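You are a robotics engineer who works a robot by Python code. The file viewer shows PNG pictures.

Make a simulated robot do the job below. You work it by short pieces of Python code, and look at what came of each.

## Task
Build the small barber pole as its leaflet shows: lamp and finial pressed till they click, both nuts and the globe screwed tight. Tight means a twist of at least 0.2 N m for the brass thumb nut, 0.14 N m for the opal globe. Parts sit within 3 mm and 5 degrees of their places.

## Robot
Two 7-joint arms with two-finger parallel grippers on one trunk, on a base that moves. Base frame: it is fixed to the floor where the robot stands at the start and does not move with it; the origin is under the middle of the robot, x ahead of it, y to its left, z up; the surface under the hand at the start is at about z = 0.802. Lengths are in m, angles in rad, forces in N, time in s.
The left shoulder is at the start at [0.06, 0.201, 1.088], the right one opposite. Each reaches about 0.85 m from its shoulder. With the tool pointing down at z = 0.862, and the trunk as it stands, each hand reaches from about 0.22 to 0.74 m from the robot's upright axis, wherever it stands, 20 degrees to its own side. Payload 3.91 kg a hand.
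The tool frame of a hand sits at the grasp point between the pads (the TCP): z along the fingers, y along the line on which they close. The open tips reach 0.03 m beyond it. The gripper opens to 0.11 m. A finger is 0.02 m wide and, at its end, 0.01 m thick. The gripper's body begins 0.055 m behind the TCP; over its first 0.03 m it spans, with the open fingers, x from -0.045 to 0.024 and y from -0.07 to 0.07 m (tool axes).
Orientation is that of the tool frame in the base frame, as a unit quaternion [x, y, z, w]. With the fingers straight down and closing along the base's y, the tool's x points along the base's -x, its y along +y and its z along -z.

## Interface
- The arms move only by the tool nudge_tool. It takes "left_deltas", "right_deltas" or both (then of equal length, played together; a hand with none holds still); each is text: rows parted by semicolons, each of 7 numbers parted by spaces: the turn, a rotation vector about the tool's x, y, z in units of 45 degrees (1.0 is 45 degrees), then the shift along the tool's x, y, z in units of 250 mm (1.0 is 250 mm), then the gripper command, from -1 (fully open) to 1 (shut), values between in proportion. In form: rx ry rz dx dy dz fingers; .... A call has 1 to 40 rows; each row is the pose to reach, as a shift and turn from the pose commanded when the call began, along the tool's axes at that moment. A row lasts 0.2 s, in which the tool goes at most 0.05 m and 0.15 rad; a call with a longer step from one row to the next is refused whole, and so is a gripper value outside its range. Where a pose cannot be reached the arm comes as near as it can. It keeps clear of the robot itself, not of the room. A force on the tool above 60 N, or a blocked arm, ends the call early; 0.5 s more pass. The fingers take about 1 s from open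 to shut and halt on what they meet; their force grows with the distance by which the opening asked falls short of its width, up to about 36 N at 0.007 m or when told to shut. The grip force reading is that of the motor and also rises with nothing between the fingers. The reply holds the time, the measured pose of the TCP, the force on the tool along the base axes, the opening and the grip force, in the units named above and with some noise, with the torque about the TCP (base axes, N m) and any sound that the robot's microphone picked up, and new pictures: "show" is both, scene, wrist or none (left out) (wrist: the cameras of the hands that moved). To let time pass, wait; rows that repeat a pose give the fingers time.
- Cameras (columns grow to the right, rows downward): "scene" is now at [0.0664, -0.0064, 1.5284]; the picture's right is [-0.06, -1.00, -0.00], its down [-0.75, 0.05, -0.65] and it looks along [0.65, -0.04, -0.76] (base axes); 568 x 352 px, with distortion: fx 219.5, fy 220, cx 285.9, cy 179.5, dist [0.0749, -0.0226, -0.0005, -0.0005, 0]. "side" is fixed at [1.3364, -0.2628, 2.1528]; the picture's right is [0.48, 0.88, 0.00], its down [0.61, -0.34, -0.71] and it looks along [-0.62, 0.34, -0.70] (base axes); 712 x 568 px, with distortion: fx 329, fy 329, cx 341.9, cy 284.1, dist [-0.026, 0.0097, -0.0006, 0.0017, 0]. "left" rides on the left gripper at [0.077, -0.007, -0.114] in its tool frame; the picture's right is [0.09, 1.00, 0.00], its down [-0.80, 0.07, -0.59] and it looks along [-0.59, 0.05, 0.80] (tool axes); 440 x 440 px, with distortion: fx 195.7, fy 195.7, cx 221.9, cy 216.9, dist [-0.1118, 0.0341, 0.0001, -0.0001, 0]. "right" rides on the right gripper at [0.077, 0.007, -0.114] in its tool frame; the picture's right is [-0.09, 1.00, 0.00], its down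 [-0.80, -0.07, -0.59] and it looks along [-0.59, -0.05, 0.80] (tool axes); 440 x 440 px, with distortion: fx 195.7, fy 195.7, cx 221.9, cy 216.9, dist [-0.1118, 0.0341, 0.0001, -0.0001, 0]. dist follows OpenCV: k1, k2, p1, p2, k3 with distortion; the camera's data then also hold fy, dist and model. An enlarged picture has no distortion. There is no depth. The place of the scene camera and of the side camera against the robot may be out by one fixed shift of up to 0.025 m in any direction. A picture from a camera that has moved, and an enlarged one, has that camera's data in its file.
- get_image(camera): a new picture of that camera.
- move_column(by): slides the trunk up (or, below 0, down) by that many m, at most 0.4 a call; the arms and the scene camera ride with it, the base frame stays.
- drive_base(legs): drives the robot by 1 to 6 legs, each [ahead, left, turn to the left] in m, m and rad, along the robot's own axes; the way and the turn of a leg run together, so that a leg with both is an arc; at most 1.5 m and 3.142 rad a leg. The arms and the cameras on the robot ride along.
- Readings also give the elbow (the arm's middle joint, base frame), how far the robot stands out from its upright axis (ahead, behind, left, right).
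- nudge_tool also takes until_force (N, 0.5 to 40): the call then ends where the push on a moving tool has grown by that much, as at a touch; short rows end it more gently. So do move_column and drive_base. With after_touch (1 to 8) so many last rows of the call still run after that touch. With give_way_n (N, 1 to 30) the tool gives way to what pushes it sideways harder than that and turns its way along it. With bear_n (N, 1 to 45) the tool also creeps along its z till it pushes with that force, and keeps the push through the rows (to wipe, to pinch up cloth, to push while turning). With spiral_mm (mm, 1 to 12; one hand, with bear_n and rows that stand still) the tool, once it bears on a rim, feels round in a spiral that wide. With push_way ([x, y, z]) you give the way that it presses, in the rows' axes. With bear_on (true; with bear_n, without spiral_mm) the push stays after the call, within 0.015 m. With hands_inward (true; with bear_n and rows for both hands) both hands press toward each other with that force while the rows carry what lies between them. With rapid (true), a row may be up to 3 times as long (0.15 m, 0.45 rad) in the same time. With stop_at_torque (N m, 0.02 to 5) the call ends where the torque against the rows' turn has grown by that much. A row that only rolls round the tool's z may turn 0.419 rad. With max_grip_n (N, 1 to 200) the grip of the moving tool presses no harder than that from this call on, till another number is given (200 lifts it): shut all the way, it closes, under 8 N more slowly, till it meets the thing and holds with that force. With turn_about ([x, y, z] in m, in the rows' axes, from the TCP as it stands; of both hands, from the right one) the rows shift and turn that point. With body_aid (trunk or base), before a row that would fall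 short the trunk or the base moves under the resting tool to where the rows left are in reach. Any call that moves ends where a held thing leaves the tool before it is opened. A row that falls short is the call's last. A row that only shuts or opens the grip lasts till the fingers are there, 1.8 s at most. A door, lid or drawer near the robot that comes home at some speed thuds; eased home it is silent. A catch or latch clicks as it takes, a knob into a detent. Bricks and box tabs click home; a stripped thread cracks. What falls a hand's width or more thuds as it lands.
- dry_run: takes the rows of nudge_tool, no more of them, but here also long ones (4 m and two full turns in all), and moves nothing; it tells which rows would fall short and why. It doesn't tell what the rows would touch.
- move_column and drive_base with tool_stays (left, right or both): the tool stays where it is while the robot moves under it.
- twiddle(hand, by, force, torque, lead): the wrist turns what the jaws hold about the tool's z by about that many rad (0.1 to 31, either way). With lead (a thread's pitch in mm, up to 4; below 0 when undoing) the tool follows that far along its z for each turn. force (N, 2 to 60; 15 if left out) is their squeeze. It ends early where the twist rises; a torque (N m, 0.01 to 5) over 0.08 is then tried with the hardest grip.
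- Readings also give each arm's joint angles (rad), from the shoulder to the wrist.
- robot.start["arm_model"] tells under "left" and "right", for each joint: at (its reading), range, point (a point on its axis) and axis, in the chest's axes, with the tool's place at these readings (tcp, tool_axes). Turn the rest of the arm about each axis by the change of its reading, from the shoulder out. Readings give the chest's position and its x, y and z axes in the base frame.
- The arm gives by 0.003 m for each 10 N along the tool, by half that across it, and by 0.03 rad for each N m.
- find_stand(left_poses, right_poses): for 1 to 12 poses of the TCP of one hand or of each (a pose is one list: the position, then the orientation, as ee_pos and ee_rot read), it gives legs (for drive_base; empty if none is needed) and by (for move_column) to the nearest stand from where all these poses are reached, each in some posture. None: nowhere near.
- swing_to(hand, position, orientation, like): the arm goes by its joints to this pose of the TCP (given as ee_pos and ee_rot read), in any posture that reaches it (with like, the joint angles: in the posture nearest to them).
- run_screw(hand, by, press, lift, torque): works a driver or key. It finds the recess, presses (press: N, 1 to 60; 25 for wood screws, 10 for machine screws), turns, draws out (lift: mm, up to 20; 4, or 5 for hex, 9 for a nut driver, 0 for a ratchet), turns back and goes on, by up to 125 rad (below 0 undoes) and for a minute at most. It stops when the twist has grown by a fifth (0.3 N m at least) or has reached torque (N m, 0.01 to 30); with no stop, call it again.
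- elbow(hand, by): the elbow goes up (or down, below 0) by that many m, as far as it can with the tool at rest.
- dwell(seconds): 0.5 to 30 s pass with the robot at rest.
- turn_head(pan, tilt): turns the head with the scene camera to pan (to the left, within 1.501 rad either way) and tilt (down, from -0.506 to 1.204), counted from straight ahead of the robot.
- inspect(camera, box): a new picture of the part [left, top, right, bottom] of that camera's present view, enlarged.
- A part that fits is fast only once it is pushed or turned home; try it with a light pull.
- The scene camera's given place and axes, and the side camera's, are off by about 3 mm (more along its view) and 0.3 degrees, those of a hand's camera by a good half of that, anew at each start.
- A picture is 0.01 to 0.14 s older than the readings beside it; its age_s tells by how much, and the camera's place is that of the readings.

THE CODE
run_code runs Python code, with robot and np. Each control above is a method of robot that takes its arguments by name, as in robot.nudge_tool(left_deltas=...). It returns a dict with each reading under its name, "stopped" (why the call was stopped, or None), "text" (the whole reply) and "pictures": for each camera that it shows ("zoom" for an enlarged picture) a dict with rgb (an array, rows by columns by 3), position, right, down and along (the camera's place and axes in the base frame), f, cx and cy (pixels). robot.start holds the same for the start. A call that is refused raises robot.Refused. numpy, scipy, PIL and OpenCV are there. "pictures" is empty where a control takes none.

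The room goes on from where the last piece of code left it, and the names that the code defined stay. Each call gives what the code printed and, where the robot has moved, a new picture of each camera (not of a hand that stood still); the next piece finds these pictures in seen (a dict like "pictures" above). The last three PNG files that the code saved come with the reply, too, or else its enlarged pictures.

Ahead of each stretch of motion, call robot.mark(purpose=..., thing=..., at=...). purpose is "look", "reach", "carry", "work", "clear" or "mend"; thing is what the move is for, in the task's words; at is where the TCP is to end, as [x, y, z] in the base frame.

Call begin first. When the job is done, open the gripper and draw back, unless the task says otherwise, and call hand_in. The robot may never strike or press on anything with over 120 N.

Request:
begin()

```text
The code runs in /workdir/runs/start0.
t: 0.0
left_ee_pos: [0.4284, 0.1261, 1.1387]
left_ee_rot: [0.0, 1.0, 0.0, 0.001]
left_force: [-0.8, 1.0, 0.8]
left_ft_torque: [-0.01, 0.01, -0.03]
left_gripper_width: 0.1102
left_finger_force: 0.1
left_joint angles: [-0.384, 0.316, 0.031, 1.6, -0.335, 1.381, 0.504]
left_elbow: [0.1584, 0.2773, 1.4047]
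right_ee_pos: [0.398, -0.1986, 1.0705]
right_ee_rot: [0.0, 1.0, 0.0, -0.001]
right_force: [0.5, 0.1, 0.1]
right_ft_torque: [0.03, 0.0, -0.01]
right_gripper_width: 0.1099
right_finger_force: 0.1
right_joint angles: [-0.094, 0.211, 0.117, 1.871, -0.4, 1.166, 0.387]
right_elbow: [0.1296, -0.3059, 1.4021]
trunk travel left (down, up): [-0.532, 0.058]
robot x, y, heading: [0.0001, -0.0021, -0.004]
stands out: [0.478, 0.287, 0.346, 0.378]
chest position: [0.0018, 0.0007, 1.0882]
chest axes: [[1.0, 0.0, -0.0015], [0.0, 1.0, 0.0002], [0.0015, -0.0002, 1.0]]
head pan, tilt: [-0.065, 0.855]
at 0 s; pictures: scene, right, left, side
```

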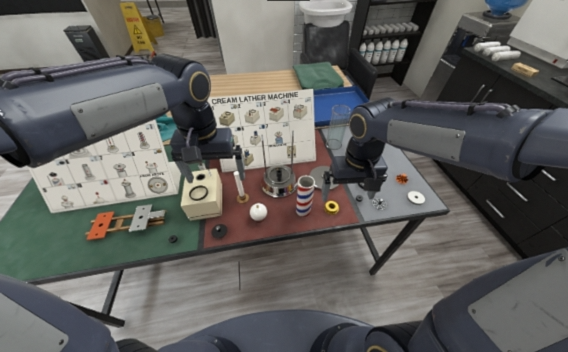

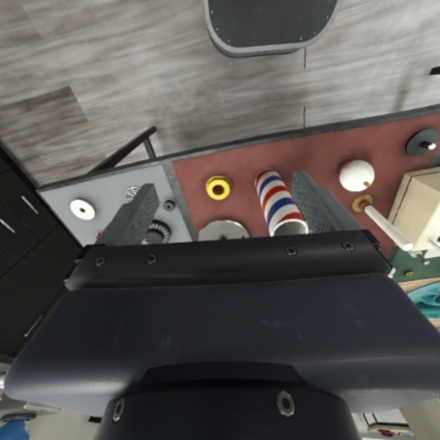

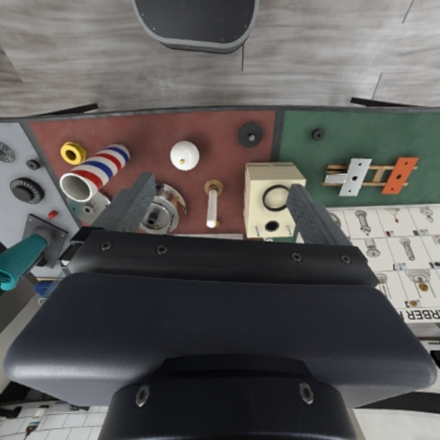

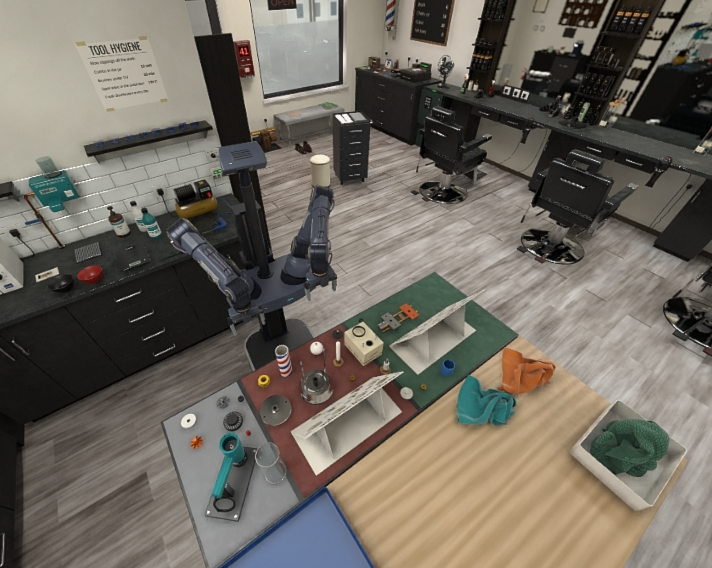

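```python
from PIL import Image
import cv2
def save(p,name):
    Image.fromarray(p['rgb']).save(name)
def insp(cam,box,name):
    r=robot.inspect(camera=cam,box=box)
    p=r['pictures']['zoom']; save(p,name); 
    return p
p=insp('scene',[20,110,190,220],'a.png'); print(p['rgb'].shape,{k:v for k,v in p.items() if k!='rgb'})
p=insp('scene',[190,80,330,180],'b.png')
p=insp('left',[310,190,440,320],'c.png')
print(robot.start.keys()); print(robot.start['arm_model'])
```

```text
(351, 568, 3) {'position': array([ 0.0664, -0.0064,  1.5284]), 'right': array([-6.420e-02, -9.979e-01, -1.000e-04]), 'down': array([-0.7545,  0.0486, -0.6545]), 'along': array([ 0.6532, -0.042 , -0.7561]), 'f': 714.7, 'cx': 845.0, 'cy': 221.4, 'age_s': 0.021}
dict_keys(['stopped', 'text', 't', 'left_ee_pos', 'left_ee_rot', 'left_force', 'left_ft_torque', 'left_gripper_width', 'left_finger_force', 'left_joint angles', 'left_elbow', 'right_ee_pos', 'right_ee_rot', 'right_force', 'right_ft_torque', 'right_gripper_width', 'right_finger_force', 'right_joint angles', 'right_elbow', 'trunk travel left (down, up)', 'robot x, y, heading', 'stands out', 'chest position', 'chest axes', 'head pan, tilt', 'pictures', 'arm_model'])
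{'left': {'at': [-0.38485, 0.3159, 0.03142, 1.60117, -0.33545, 1.38125, 0.5051], 'range': [[-2.25147, 2.25147], [-1.46608, 2.05949], [-2.56563, 2.56563], [0.03491, 2.6529], [-2.86234, 2.86234], [-2.00713, 2.00713], [-3.00197, 3.00197]], 'point': [[0.0586, 0.1464, -0.1509], [0.0583, 0.2016, 0.0003], [0.0874, 0.2236, 0.0949], [0.1552, 0.2748, 0.3157], [0.241, 0.2274, 0.2971], [0.4235, 0.1265, 0.2576], [0.4236, 0.1265, 0.1876]], 'axis': [[-0.0014, 0.3431, 0.9393], [0.3759, 0.8706, -0.3174], [-0.2865, -0.2166, -0.9333], [0.4034, 0.8563, -0.3225], [-0.8599, 0.4752, 0.1863], [0.4839, 0.8751, 0.0009], [-0.0024, 0.0003, 1.0]], 'slides': [False, False, False, False, False, False, False], 'tcp': [0.4239, 0.1265, 0.0526], 'tool_axes': [[-1.0, 0.0, -0.0024], [0.0, 1.0, -0.0003], [0.0024, -0.0003, -1.0]]}, 'right': {'at': [-0.09407, 0.21188, 0.11641, 1.87134, -0.40038, 1.16588, 0.38781], 'range': [[-2.25147, 2.25147], [-1.46608, 2.05949], [-2.56563, 2.56563], [0.03491, 2.6529], [-2.86234, 2.86234], [-2.00713, 2.00713], [-3.00197, 3.00197]], 'point': [[0.0586, -0.146, -0.1508], [0.0583, -0.2012, 0.0004], [0.0794, -0.2333, 0.0942], [0.1286, -0.3082, 0.3132], [0.2136, -0.2735, 0.274], [0.3943, -0.1997, 0.1908], [0.3945, -0.1997, 0.1208]], 'axis': [[0.0014, 0.3427, -0.9394], [-0.0944, 0.9353, 0.3411], [0.2079, -0.3165, 0.9255], [-0.2069, 0.9106, 0.3579], [0.8517, 0.3476, -0.3923], [-0.3782, 0.9257, -0.0007], [0.002, 0.0, -1.0]], 'slides': [False, False, False, False, False, False, False], 'tcp': [0.3947, -0.1997, -0.0142], 'tool_axes': [[-1.0, -0.0001, -0.002], [-0.0001, 1.0, 0.0], [0.002, 0.0, -1.0]]}}
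at 0 s; pictures: a.png, b.png, c.png
```

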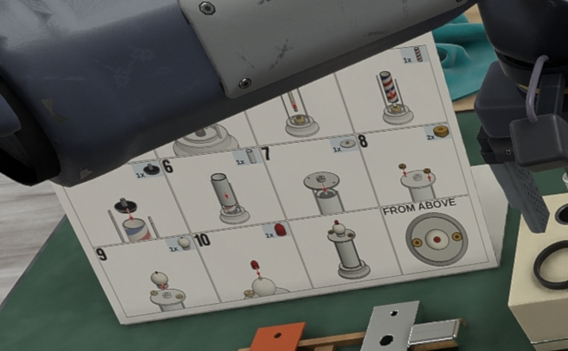

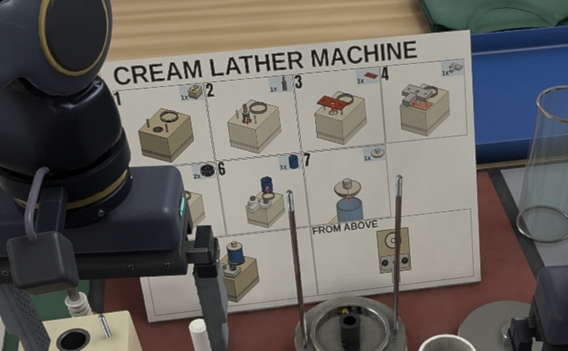

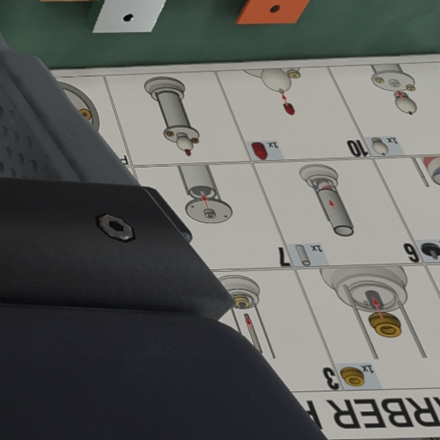

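```python
def mosaic(items,name,cols=2,rot=False):
    ims=[]
    for cam,box in items:
        p=robot.inspect(camera=cam,box=box)['pictures']['zoom']
        im=p['rgb']
        if rot: im=im[::-1,::-1]
        ims.append(im)
    h=max(i.shape[0] for i in ims); w=max(i.shape[1] for i in ims)
    rows=(len(ims)+cols-1)//cols
    M=np.zeros((rows*h,cols*w,3),np.uint8)
    for k,i in enumerate(ims):
        M[(k//cols)*h:(k//cols)*h+i.shape[0],(k%cols)*w:(k%cols)*w+i.shape[1]]=i
    Image.fromarray(M).save(name)
mosaic([('left',[395,255,440,300]),('left',[365,255,410,300]),('left',[385,225,430,270]),('left',[350,225,395,270]),('left',[395,195,440,240]),('left',[345,195,400,250])],'a.png',3,True)
mosaic([('scene',[90,125,125,155]),('scene',[120,120,160,152]),('scene',[40,158,78,190]),('scene',[72,152,110,186]),('scene',[104,148,140,182]),('scene',[135,146,170,178])],'b.png',3)
mosaic([('scene',[45,183,85,215]),('scene',[80,178,116,210]),('scene',[110,174,146,205]),('scene',[138,170,178,202])],'c.png',2)
```

```text
at 0 s; pictures: a.png, b.png, c.png
```

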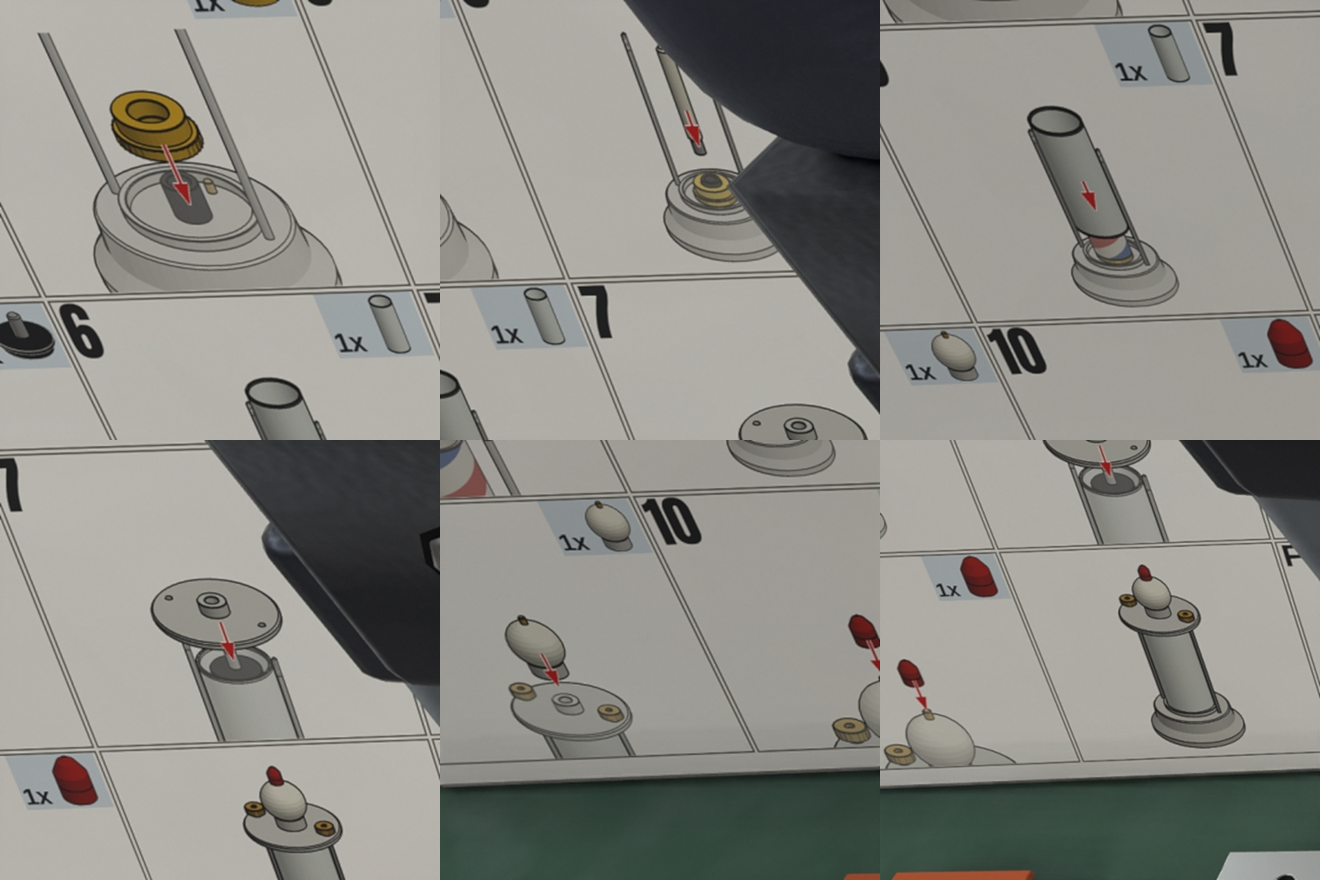

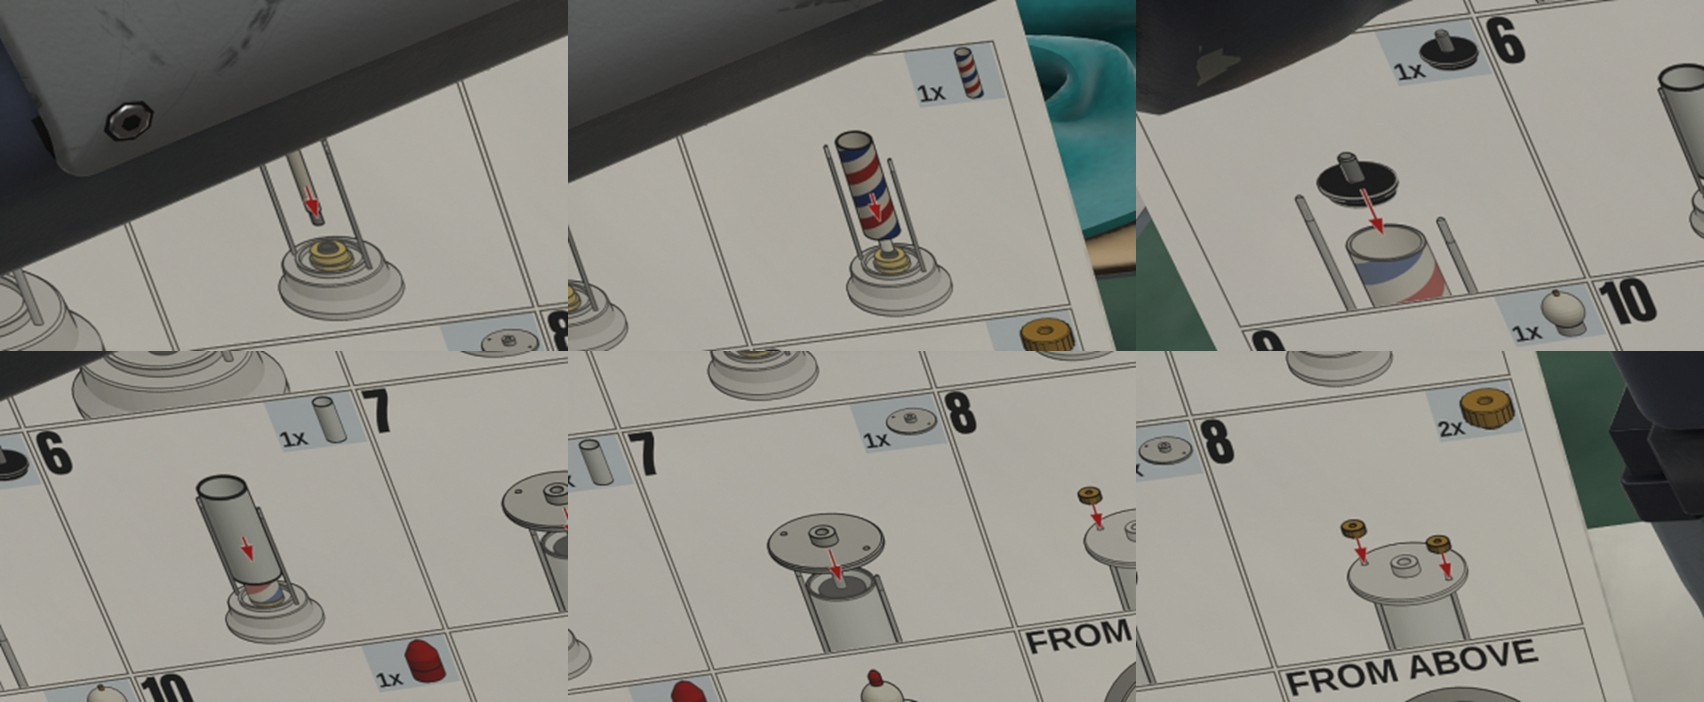

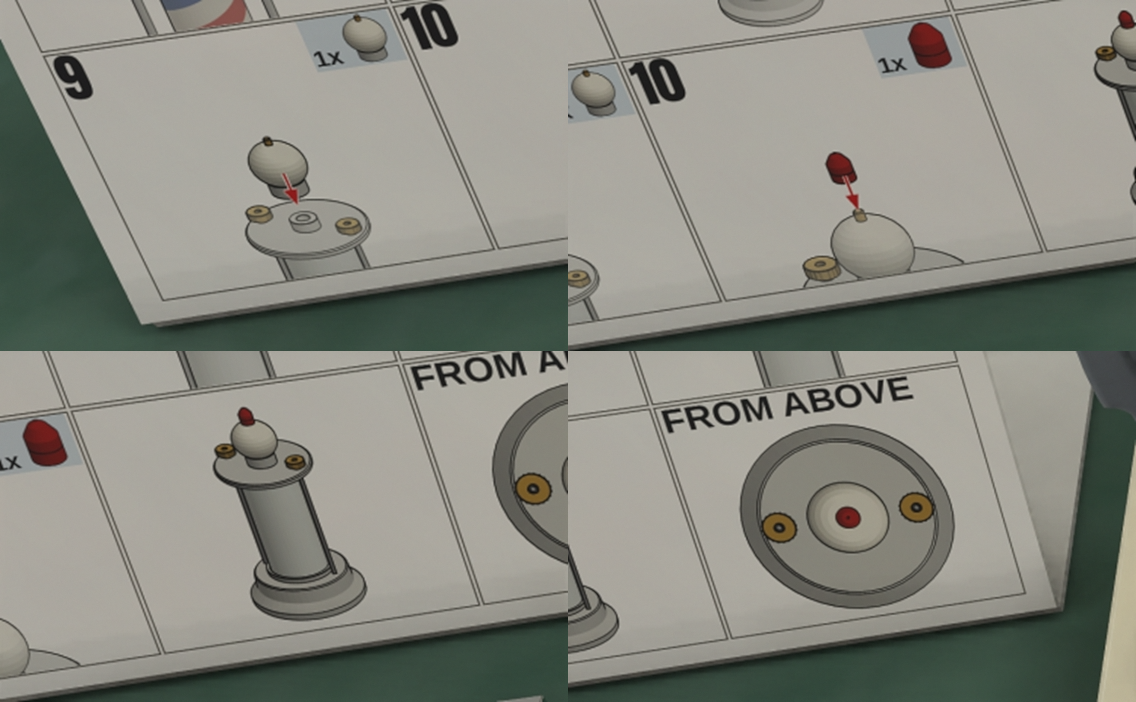

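```python
mosaic([('scene',[190,160,290,250]),('scene',[250,120,345,225]),('scene',[300,100,400,170]),('scene',[310,160,440,230])],'a.png',2)
mosaic([('side',[240,320,360,440]),('side',[320,300,440,420]),('side',[170,380,300,520]),('side',[370,330,490,430])],'b.png',2)
mosaic([('left',[0,120,150,270]),('left',[130,110,280,260]),('right',[60,150,210,300]),('right',[190,140,320,270]),('right',[310,120,440,290]),('left',[240,110,390,260])],'c.png',3,True)
```

```text
at 0 s; pictures: a.png, b.png, c.png
```

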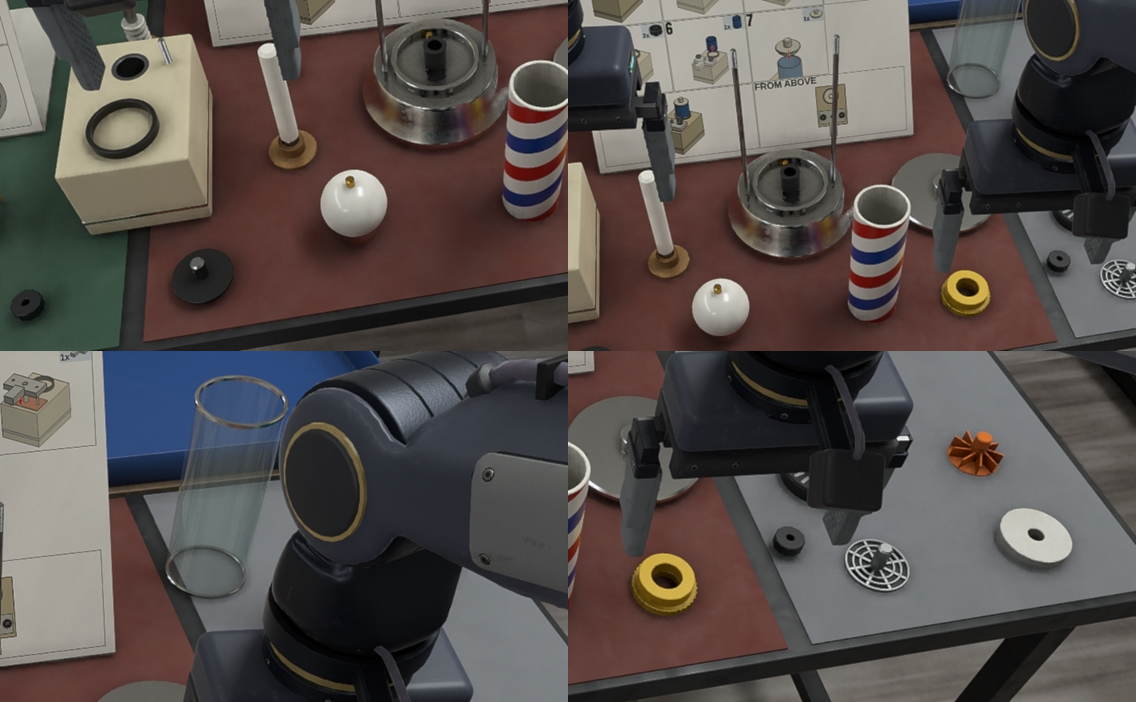

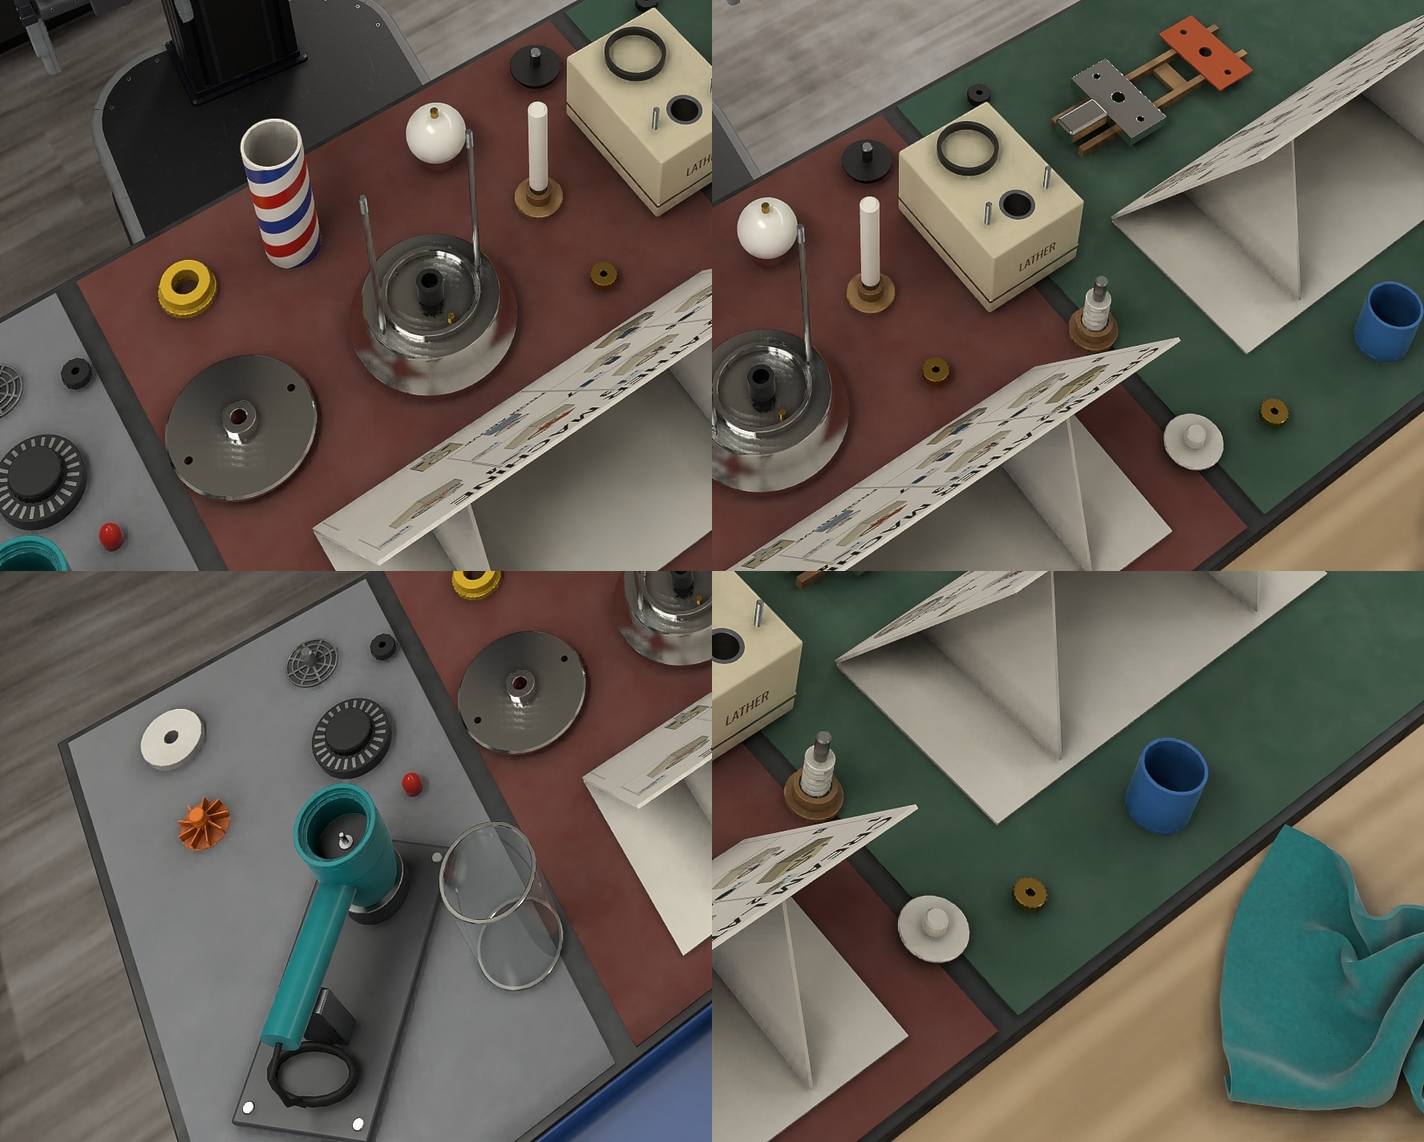

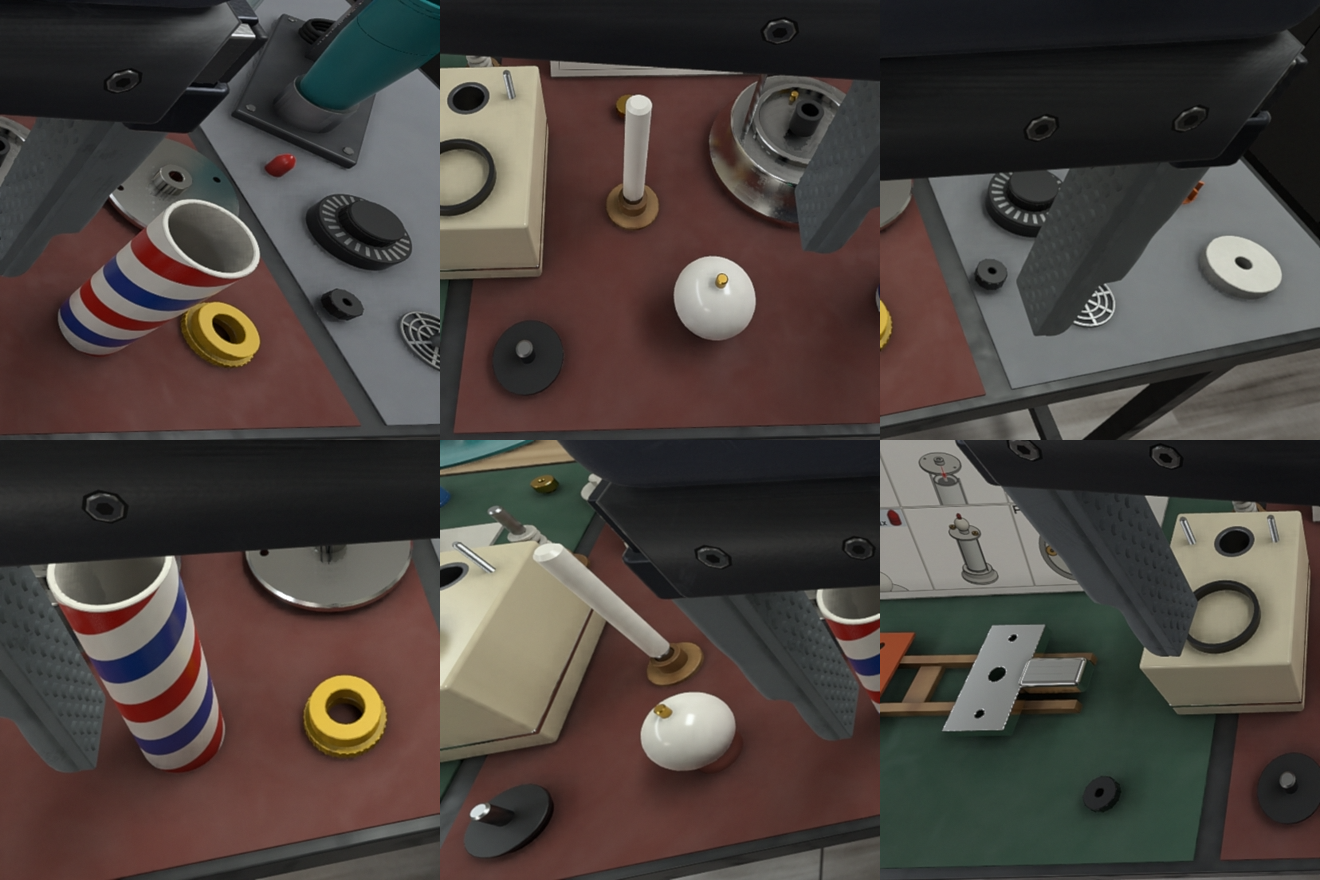

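```python
from scipy.spatial.transform import Rotation as Rot
from scipy.optimize import least_squares
from PIL import ImageDraw
S=robot.start['pictures']
for k,p in S.items(): print(k,{a:b for a,b in p.items() if a!='rgb'})
def Rm(p): return np.array([p['right'],p['down'],p['along']],float)
def proj(p,P):
    P=np.atleast_2d(np.array(P,float)); c=(P-np.array(p['position']))@Rm(p).T
    x=c[:,0]/c[:,2]; y=c[:,1]/c[:,2]
    if p.get('dist') is not None:
        k1,k2,p1,p2,k3=p['dist']; r2=x*x+y*y; s=1+k1*r2+k2*r2**2+k3*r2**3
        x,y=x*s+2*p1*x*y+p2*(r2+2*x*x), y*s+p1*(r2+2*y*y)+2*p2*x*y
    return np.c_[p['f']*x+p['cx'],p.get('fy',p['f'])*y+p['cy']]
def ray(p,uv):
    u,v=uv
    if p.get('dist') is not None:
        K=np.array([[p['f'],0,p['cx']],[0,p.get('fy',p['f']),p['cy']],[0,0,1]])
        x,y=cv2.undistortPointsIter(np.array([[[u,v]]],float),K,np.array(p['dist'],float),None,None,(3,50,1e-9))[0,0]
    else: x,y=(u-p['cx'])/p['f'],(v-p['cy'])/p.get('fy',p['f'])
    d=Rm(p).T@np.array([x,y,1]); return np.array(p['position'],float),d/np.linalg.norm(d)
def atz(p,uv,z):
    o,d=ray(p,uv); return o+d*(z-o[2])/d[2]
def tri(obs):
    A=np.zeros((3,3));b=np.zeros(3);rs=[]
    for p,uv in obs:
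        o,d=ray(p,uv);M=np.eye(3)-np.outer(d,d);A+=M;b+=M@o;rs.append((o,M))
    X=np.linalg.solve(A,b)
    return X,[round(float(np.linalg.norm(M@(X-o)))*1000,1) for o,M in rs]
np.set_printoptions(precision=4,suppress=True,linewidth=150)
for n,uv,z in [('gear',(264,381),.815),('drum',(286,372),.802),('globe',(317,349),.83),('lamp',(338,362),.805),('cap',(338,334),.81),('base',(316,383),.85),('plate',(276,410),.81),('fin',(249,433),.81),('nut1',(352,378),.81),('nut2',(424,386),.81),('glass',(274,471),.802)]:
    print(n,atz(S['side'],uv,z))
for n,uv,z in [('gear',(331,207),.815),('drum',(303,211),.802),('globe',(258,212),.83),('lamp',(243,198),.805),('cap',(219,231),.81),('base',(279,177),.85),('glass',(333,146),.802)]:
    print(n,atz(S['scene'],uv,z))
for n,uv,z in [('gear',(73,153),.815),('globe',(184,155),.83),('lamp',(213,187),.805),('cap',(250,135),.81)]:
    print(n,atz(S['left'],uv,z))
```

```text
scene {'position': array([ 0.0664, -0.0064,  1.5284]), 'right': array([-6.420e-02, -9.979e-01, -1.000e-04]), 'down': array([-0.7545,  0.0486, -0.6545]), 'along': array([ 0.6532, -0.042 , -0.7561]), 'f': 219.5, 'cx': 285.9, 'cy': 179.5, 'fy': 220.0, 'dist': array([ 0.0749, -0.0226, -0.0005, -0.0005,  0.    ]), 'model': 'radial', 'age_s': 0.021}
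right {'position': array([ 0.3205, -0.1935,  1.187 ]), 'right': array([8.800e-02, 9.961e-01, 8.000e-04]), 'down': array([ 0.8018, -0.0712,  0.5933]), 'along': array([ 0.5911, -0.0515, -0.805 ]), 'f': 195.7, 'cx': 221.9, 'cy': 216.9, 'fy': 195.7, 'dist': array([-1.118e-01,  3.410e-02,  1.000e-04, -1.000e-04,  0.000e+00]), 'model': 'radial', 'age_s': 0.039}
left {'position': array([0.3494, 0.1197, 1.2521]), 'right': array([-0.0875,  0.9961,  0.0011]), 'down': array([0.8006, 0.0697, 0.5951]), 'along': array([ 0.5927,  0.0529, -0.8037]), 'f': 195.7, 'cx': 221.9, 'cy': 216.9, 'fy': 195.7, 'dist': array([-1.118e-01,  3.410e-02,  1.000e-04, -1.000e-04,  0.000e+00]), 'model': 'radial', 'age_s': 0.05}
side {'position': array([ 1.3364, -0.2628,  2.1528]), 'right': array([0.4812, 0.8766, 0.    ]), 'down': array([ 0.6148, -0.3375, -0.7128]), 'along': array([-0.6248,  0.343 , -0.7014]), 'f': 329.0, 'cx': 341.9, 'cy': 284.1, 'fy': 329.0, 'dist': array([-0.026 ,  0.0097, -0.0006,  0.0017,  0.    ]), 'model': 'radial', 'age_s': 0.021}
gear [ 0.5191 -0.2125  0.815 ]
drum [ 0.516  -0.1071  0.802 ]
globe [0.4886 0.0667 0.83  ]
lamp [0.5859 0.1281 0.805 ]
cap [0.4454 0.2038 0.81  ]
base [ 0.6576 -0.0185  0.85  ]
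plate [ 0.6687 -0.213   0.81  ]
fin [ 0.7069 -0.3427  0.81  ]
nut1 [0.6925 0.1425 0.81  ]
nut2 [0.8806 0.4025 0.81  ]
glass [ 0.8832 -0.3041  0.802 ]
gear [ 0.5315 -0.211   0.815 ]
drum [ 0.5284 -0.1027  0.802 ]
globe [0.5171 0.0687 0.83  ]
lamp [0.6038 0.1331 0.805 ]
cap [0.4603 0.2074 0.81  ]
base [ 0.6679 -0.0165  0.85  ]
glass [ 0.8998 -0.2966  0.802 ]
gear [ 0.515  -0.2184  0.815 ]
globe [0.499  0.0496 0.83  ]
lamp [0.5862 0.1181 0.805 ]
cap [0.4486 0.1904 0.81  ]
at 0 s; pictures: none, as the robot has not moved
```

```python
def cur(cam):
    return robot.get_image(camera=cam)['pictures'][cam]
def zoom(cam,P,mag=6,base=None):
    b=base or cur(cam); H,W=b['rgb'].shape[:2]
    u,v=proj(b,P)[0]; w=W/mag; h=H/mag
    l=int(round(np.clip(u-w/2,0,W-w))); t=int(round(np.clip(v-h/2,0,H-h)))
    p=robot.inspect(camera=cam,box=[l,t,int(l+round(w)),int(t+round(h))])['pictures']['zoom']; p['cam']=cam
    return p
def crop(p,P,half=70,sc=3,uv=None):
    # returns a virtual picture cropped around P and upscaled
    u,v=proj(p,P)[0] if uv is None else uv
    l=int(round(u-half));t=int(round(v-half))
    M=np.array([[sc,0,(-l+0.5)*sc-0.5],[0,sc,(-t+0.5)*sc-0.5]],float)
    q=dict(p); q['rgb']=cv2.warpAffine(p['rgb'],M,(int(2*half*sc),int(2*half*sc)),flags=cv2.INTER_CUBIC)
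    q['f']=p['f']*sc; q['cx']=(p['cx']-l+0.5)*sc-0.5; q['cy']=(p['cy']-t+0.5)*sc-0.5
    if 'fy' in p: q['fy']=p['fy']*sc
    return q
def circ(c,r,n=72,ax=None):
    a=np.linspace(0,2*np.pi,n,endpoint=False)
    if ax is None: e1,e2=np.array([1,0,0.]),np.array([0,1,0.])
    else:
        ax=np.array(ax,float);ax/=np.linalg.norm(ax);e1=np.cross(ax,[0,1,0] if abs(ax[1])<.9 else [1,0,0]);e1/=np.linalg.norm(e1);e2=np.cross(ax,e1)
    return np.array(c)+r*(np.outer(np.cos(a),e1)+np.outer(np.sin(a),e2))
def show(ps,name,cols=3,over=None,grid=50,gamma=1.0):
    ims=[]
    for k,p in enumerate(ps):
        im=(255*(p['rgb']/255.)**gamma).astype(np.uint8).copy()
        H,W=im.shape[:2]
        if grid:
            for x in range(0,W,grid):
                cv2.line(im,(x,0),(x,6),(0,255,255),1); 
                if x%(2*grid)==0: cv2.putText(im,str(x),(x+2,16),0,0.35,(0,255,255),1)
            for y in range(0,H,grid):
                cv2.line(im,(0,y),(6,y),(0,255,255),1)
                if y%(2*grid)==0 and y: cv2.putText(im,str(y),(8,y+4),0,0.35,(0,255,255),1)
        if over is not None:
            for pts in (over[k] if isinstance(over,dict) else over):
                for u,v in proj(p,pts):
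                    if 0<=u<W-1 and 0<=v<H-1: im[int(round(v)),int(round(u))]=(0,255,0); im[int(round(v)),max(int(round(u))-1,0)]=(0,255,0) if False else im[int(round(v)),max(int(round(u))-1,0)]
        ims.append(im)
    h=max(i.shape[0] for i in ims); w=max(i.shape[1] for i in ims); cols=min(cols,len(ims))
    rows=(len(ims)+cols-1)//cols
    M=np.zeros((rows*h,cols*w,3),np.uint8)
    for k,i in enumerate(ims):
        M[(k//cols)*h:(k//cols)*h+i.shape[0],(k%cols)*w:(k%cols)*w+i.shape[1]]=i
    Image.fromarray(M).save(name); print(name,'tile',w,h)
G={'gear':[.515,-.218,.82],'globetop':[.499,.05,.87],'lamptop':[.586,.118,.93],'cap':[.4486,.19,.82]}
Z={}
for n,P in G.items():
    for cam in ['left','right','scene','side']:
        Z[n,cam]=zoom(cam,P,6,S[cam])
off={'left':0,'right':0,'scene':np.array([.014,.012,0]),'side':np.array([0,.01,0])}
C={(n,cam):crop(Z[n,cam],np.array(G[n])+off[cam],66.6667,3) for n in G for cam in ['left','right','scene','side']}
show(list(C.values()),'a.png',4)
```

```text
a.png tile 400 400
at 0 s; pictures: a.png
```

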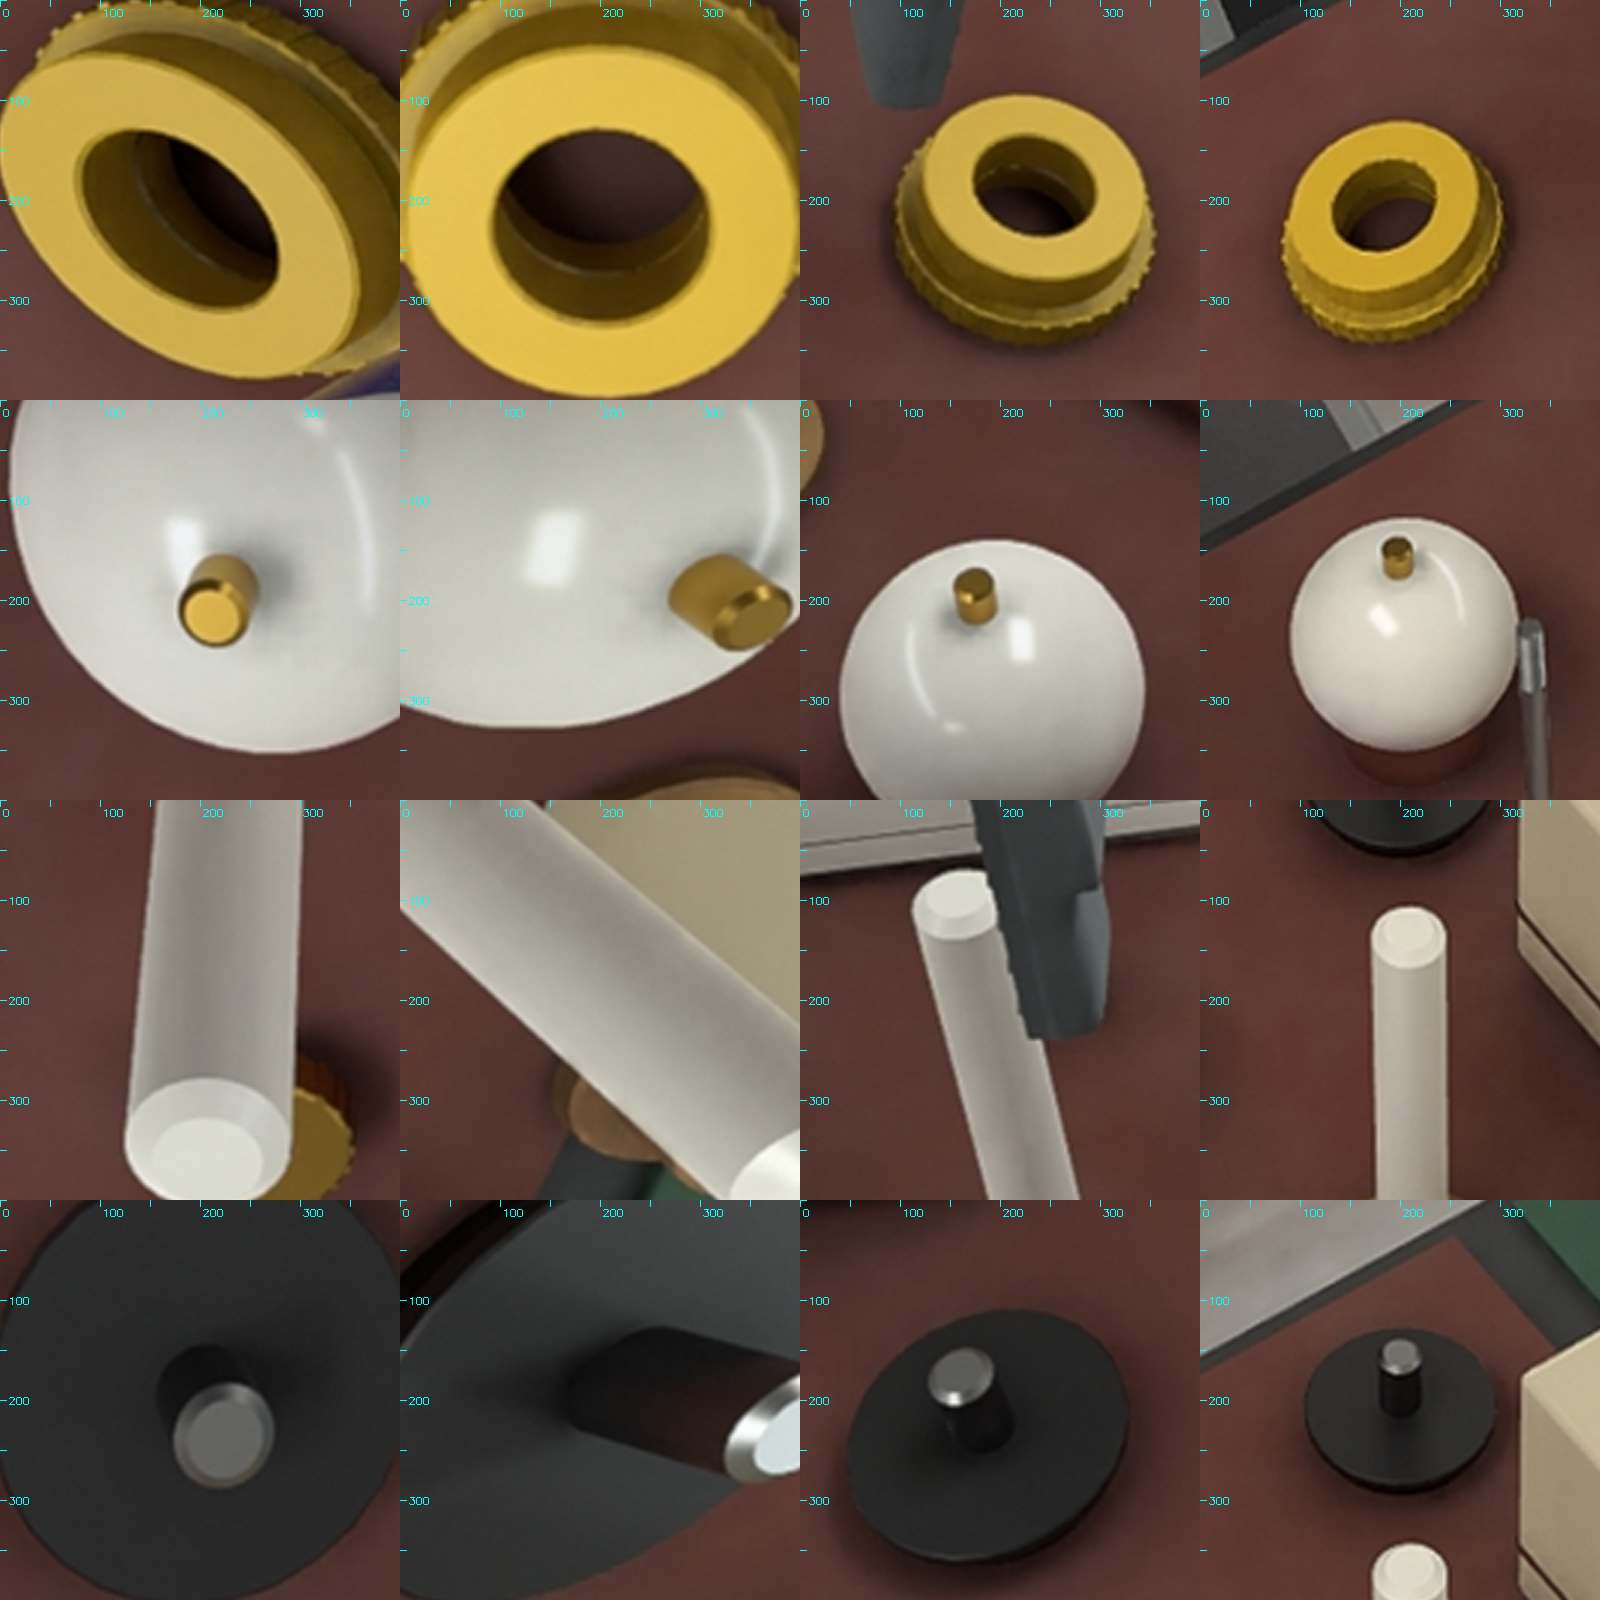

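```python
OBS={}
def add(n,cam,p,uv): OBS.setdefault(n,[]).append((cam,p,uv))
for n,d in {'gear':{'left':(177,221),'right':(201,227),'scene':(235,185),'side':(185,205)},
 'globetop':{'left':(215,217),'right':(356,221),'scene':(174,183),'side':(197,150)},
 'lamptop':{'left':(207,362),'scene':(154,95),'side':(209,130)},
 'cap':{'left':(224,237),'scene':(161,175),'side':(200,155)}}.items():
    for cam,uv in d.items(): add(n,cam,C[n,cam],uv)
for n in OBS:
    print(n,tri([(p,uv) for c,p,uv in OBS[n] if c in('scene','side')]), tri([(p,uv) for c,p,uv in OBS[n] if c in('left','right')]) if len(OBS[n])==4 else '')
G2={'bnut':[.523,-.318,.812],'wdisc':[.535,-.535,.815],'sock':[.657,-.027,.87],'drumtop':[.513,-.114,.965]}
print(atz(S['right'],(169,205),.812),atz(S['right'],(82,210),.815))
G2['bnut']=atz(S['right'],(169,205),.812);G2['wdisc']=atz(S['right'],(82,210),.815)
for n,P in G2.items():
    for cam in ['left','right','scene','side']:
        Z[n,cam]=zoom(cam,P,6 if cam in('scene','side') else 4,S[cam])
        C[n,cam]=crop(Z[n,cam],np.array(P)+off[cam],*((66.6667,3) if cam in('scene','side') else (200,1)))
show([C[n,c] for n in G2 for c in ['left','right','scene','side']],'a.png',4)
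```

```text
gear (array([ 0.5232, -0.2112,  0.8345]), [1.3, 1.3]) (array([ 0.5161, -0.2182,  0.8251]), [0.2, 0.2])
globetop (array([0.5004, 0.0623, 0.8946]), [2.3, 2.3]) (array([0.4937, 0.0548, 0.8871]), [0.3, 0.3])
lamptop (array([0.5925, 0.1295, 0.9687]), [2.8, 2.8]) 
cap (array([0.4526, 0.1997, 0.8479]), [2.4, 2.4]) 
[ 0.5513 -0.3355  0.812 ] [ 0.5429 -0.5532  0.815 ]
a.png tile 400 400
at 0 s; pictures: a.png
```

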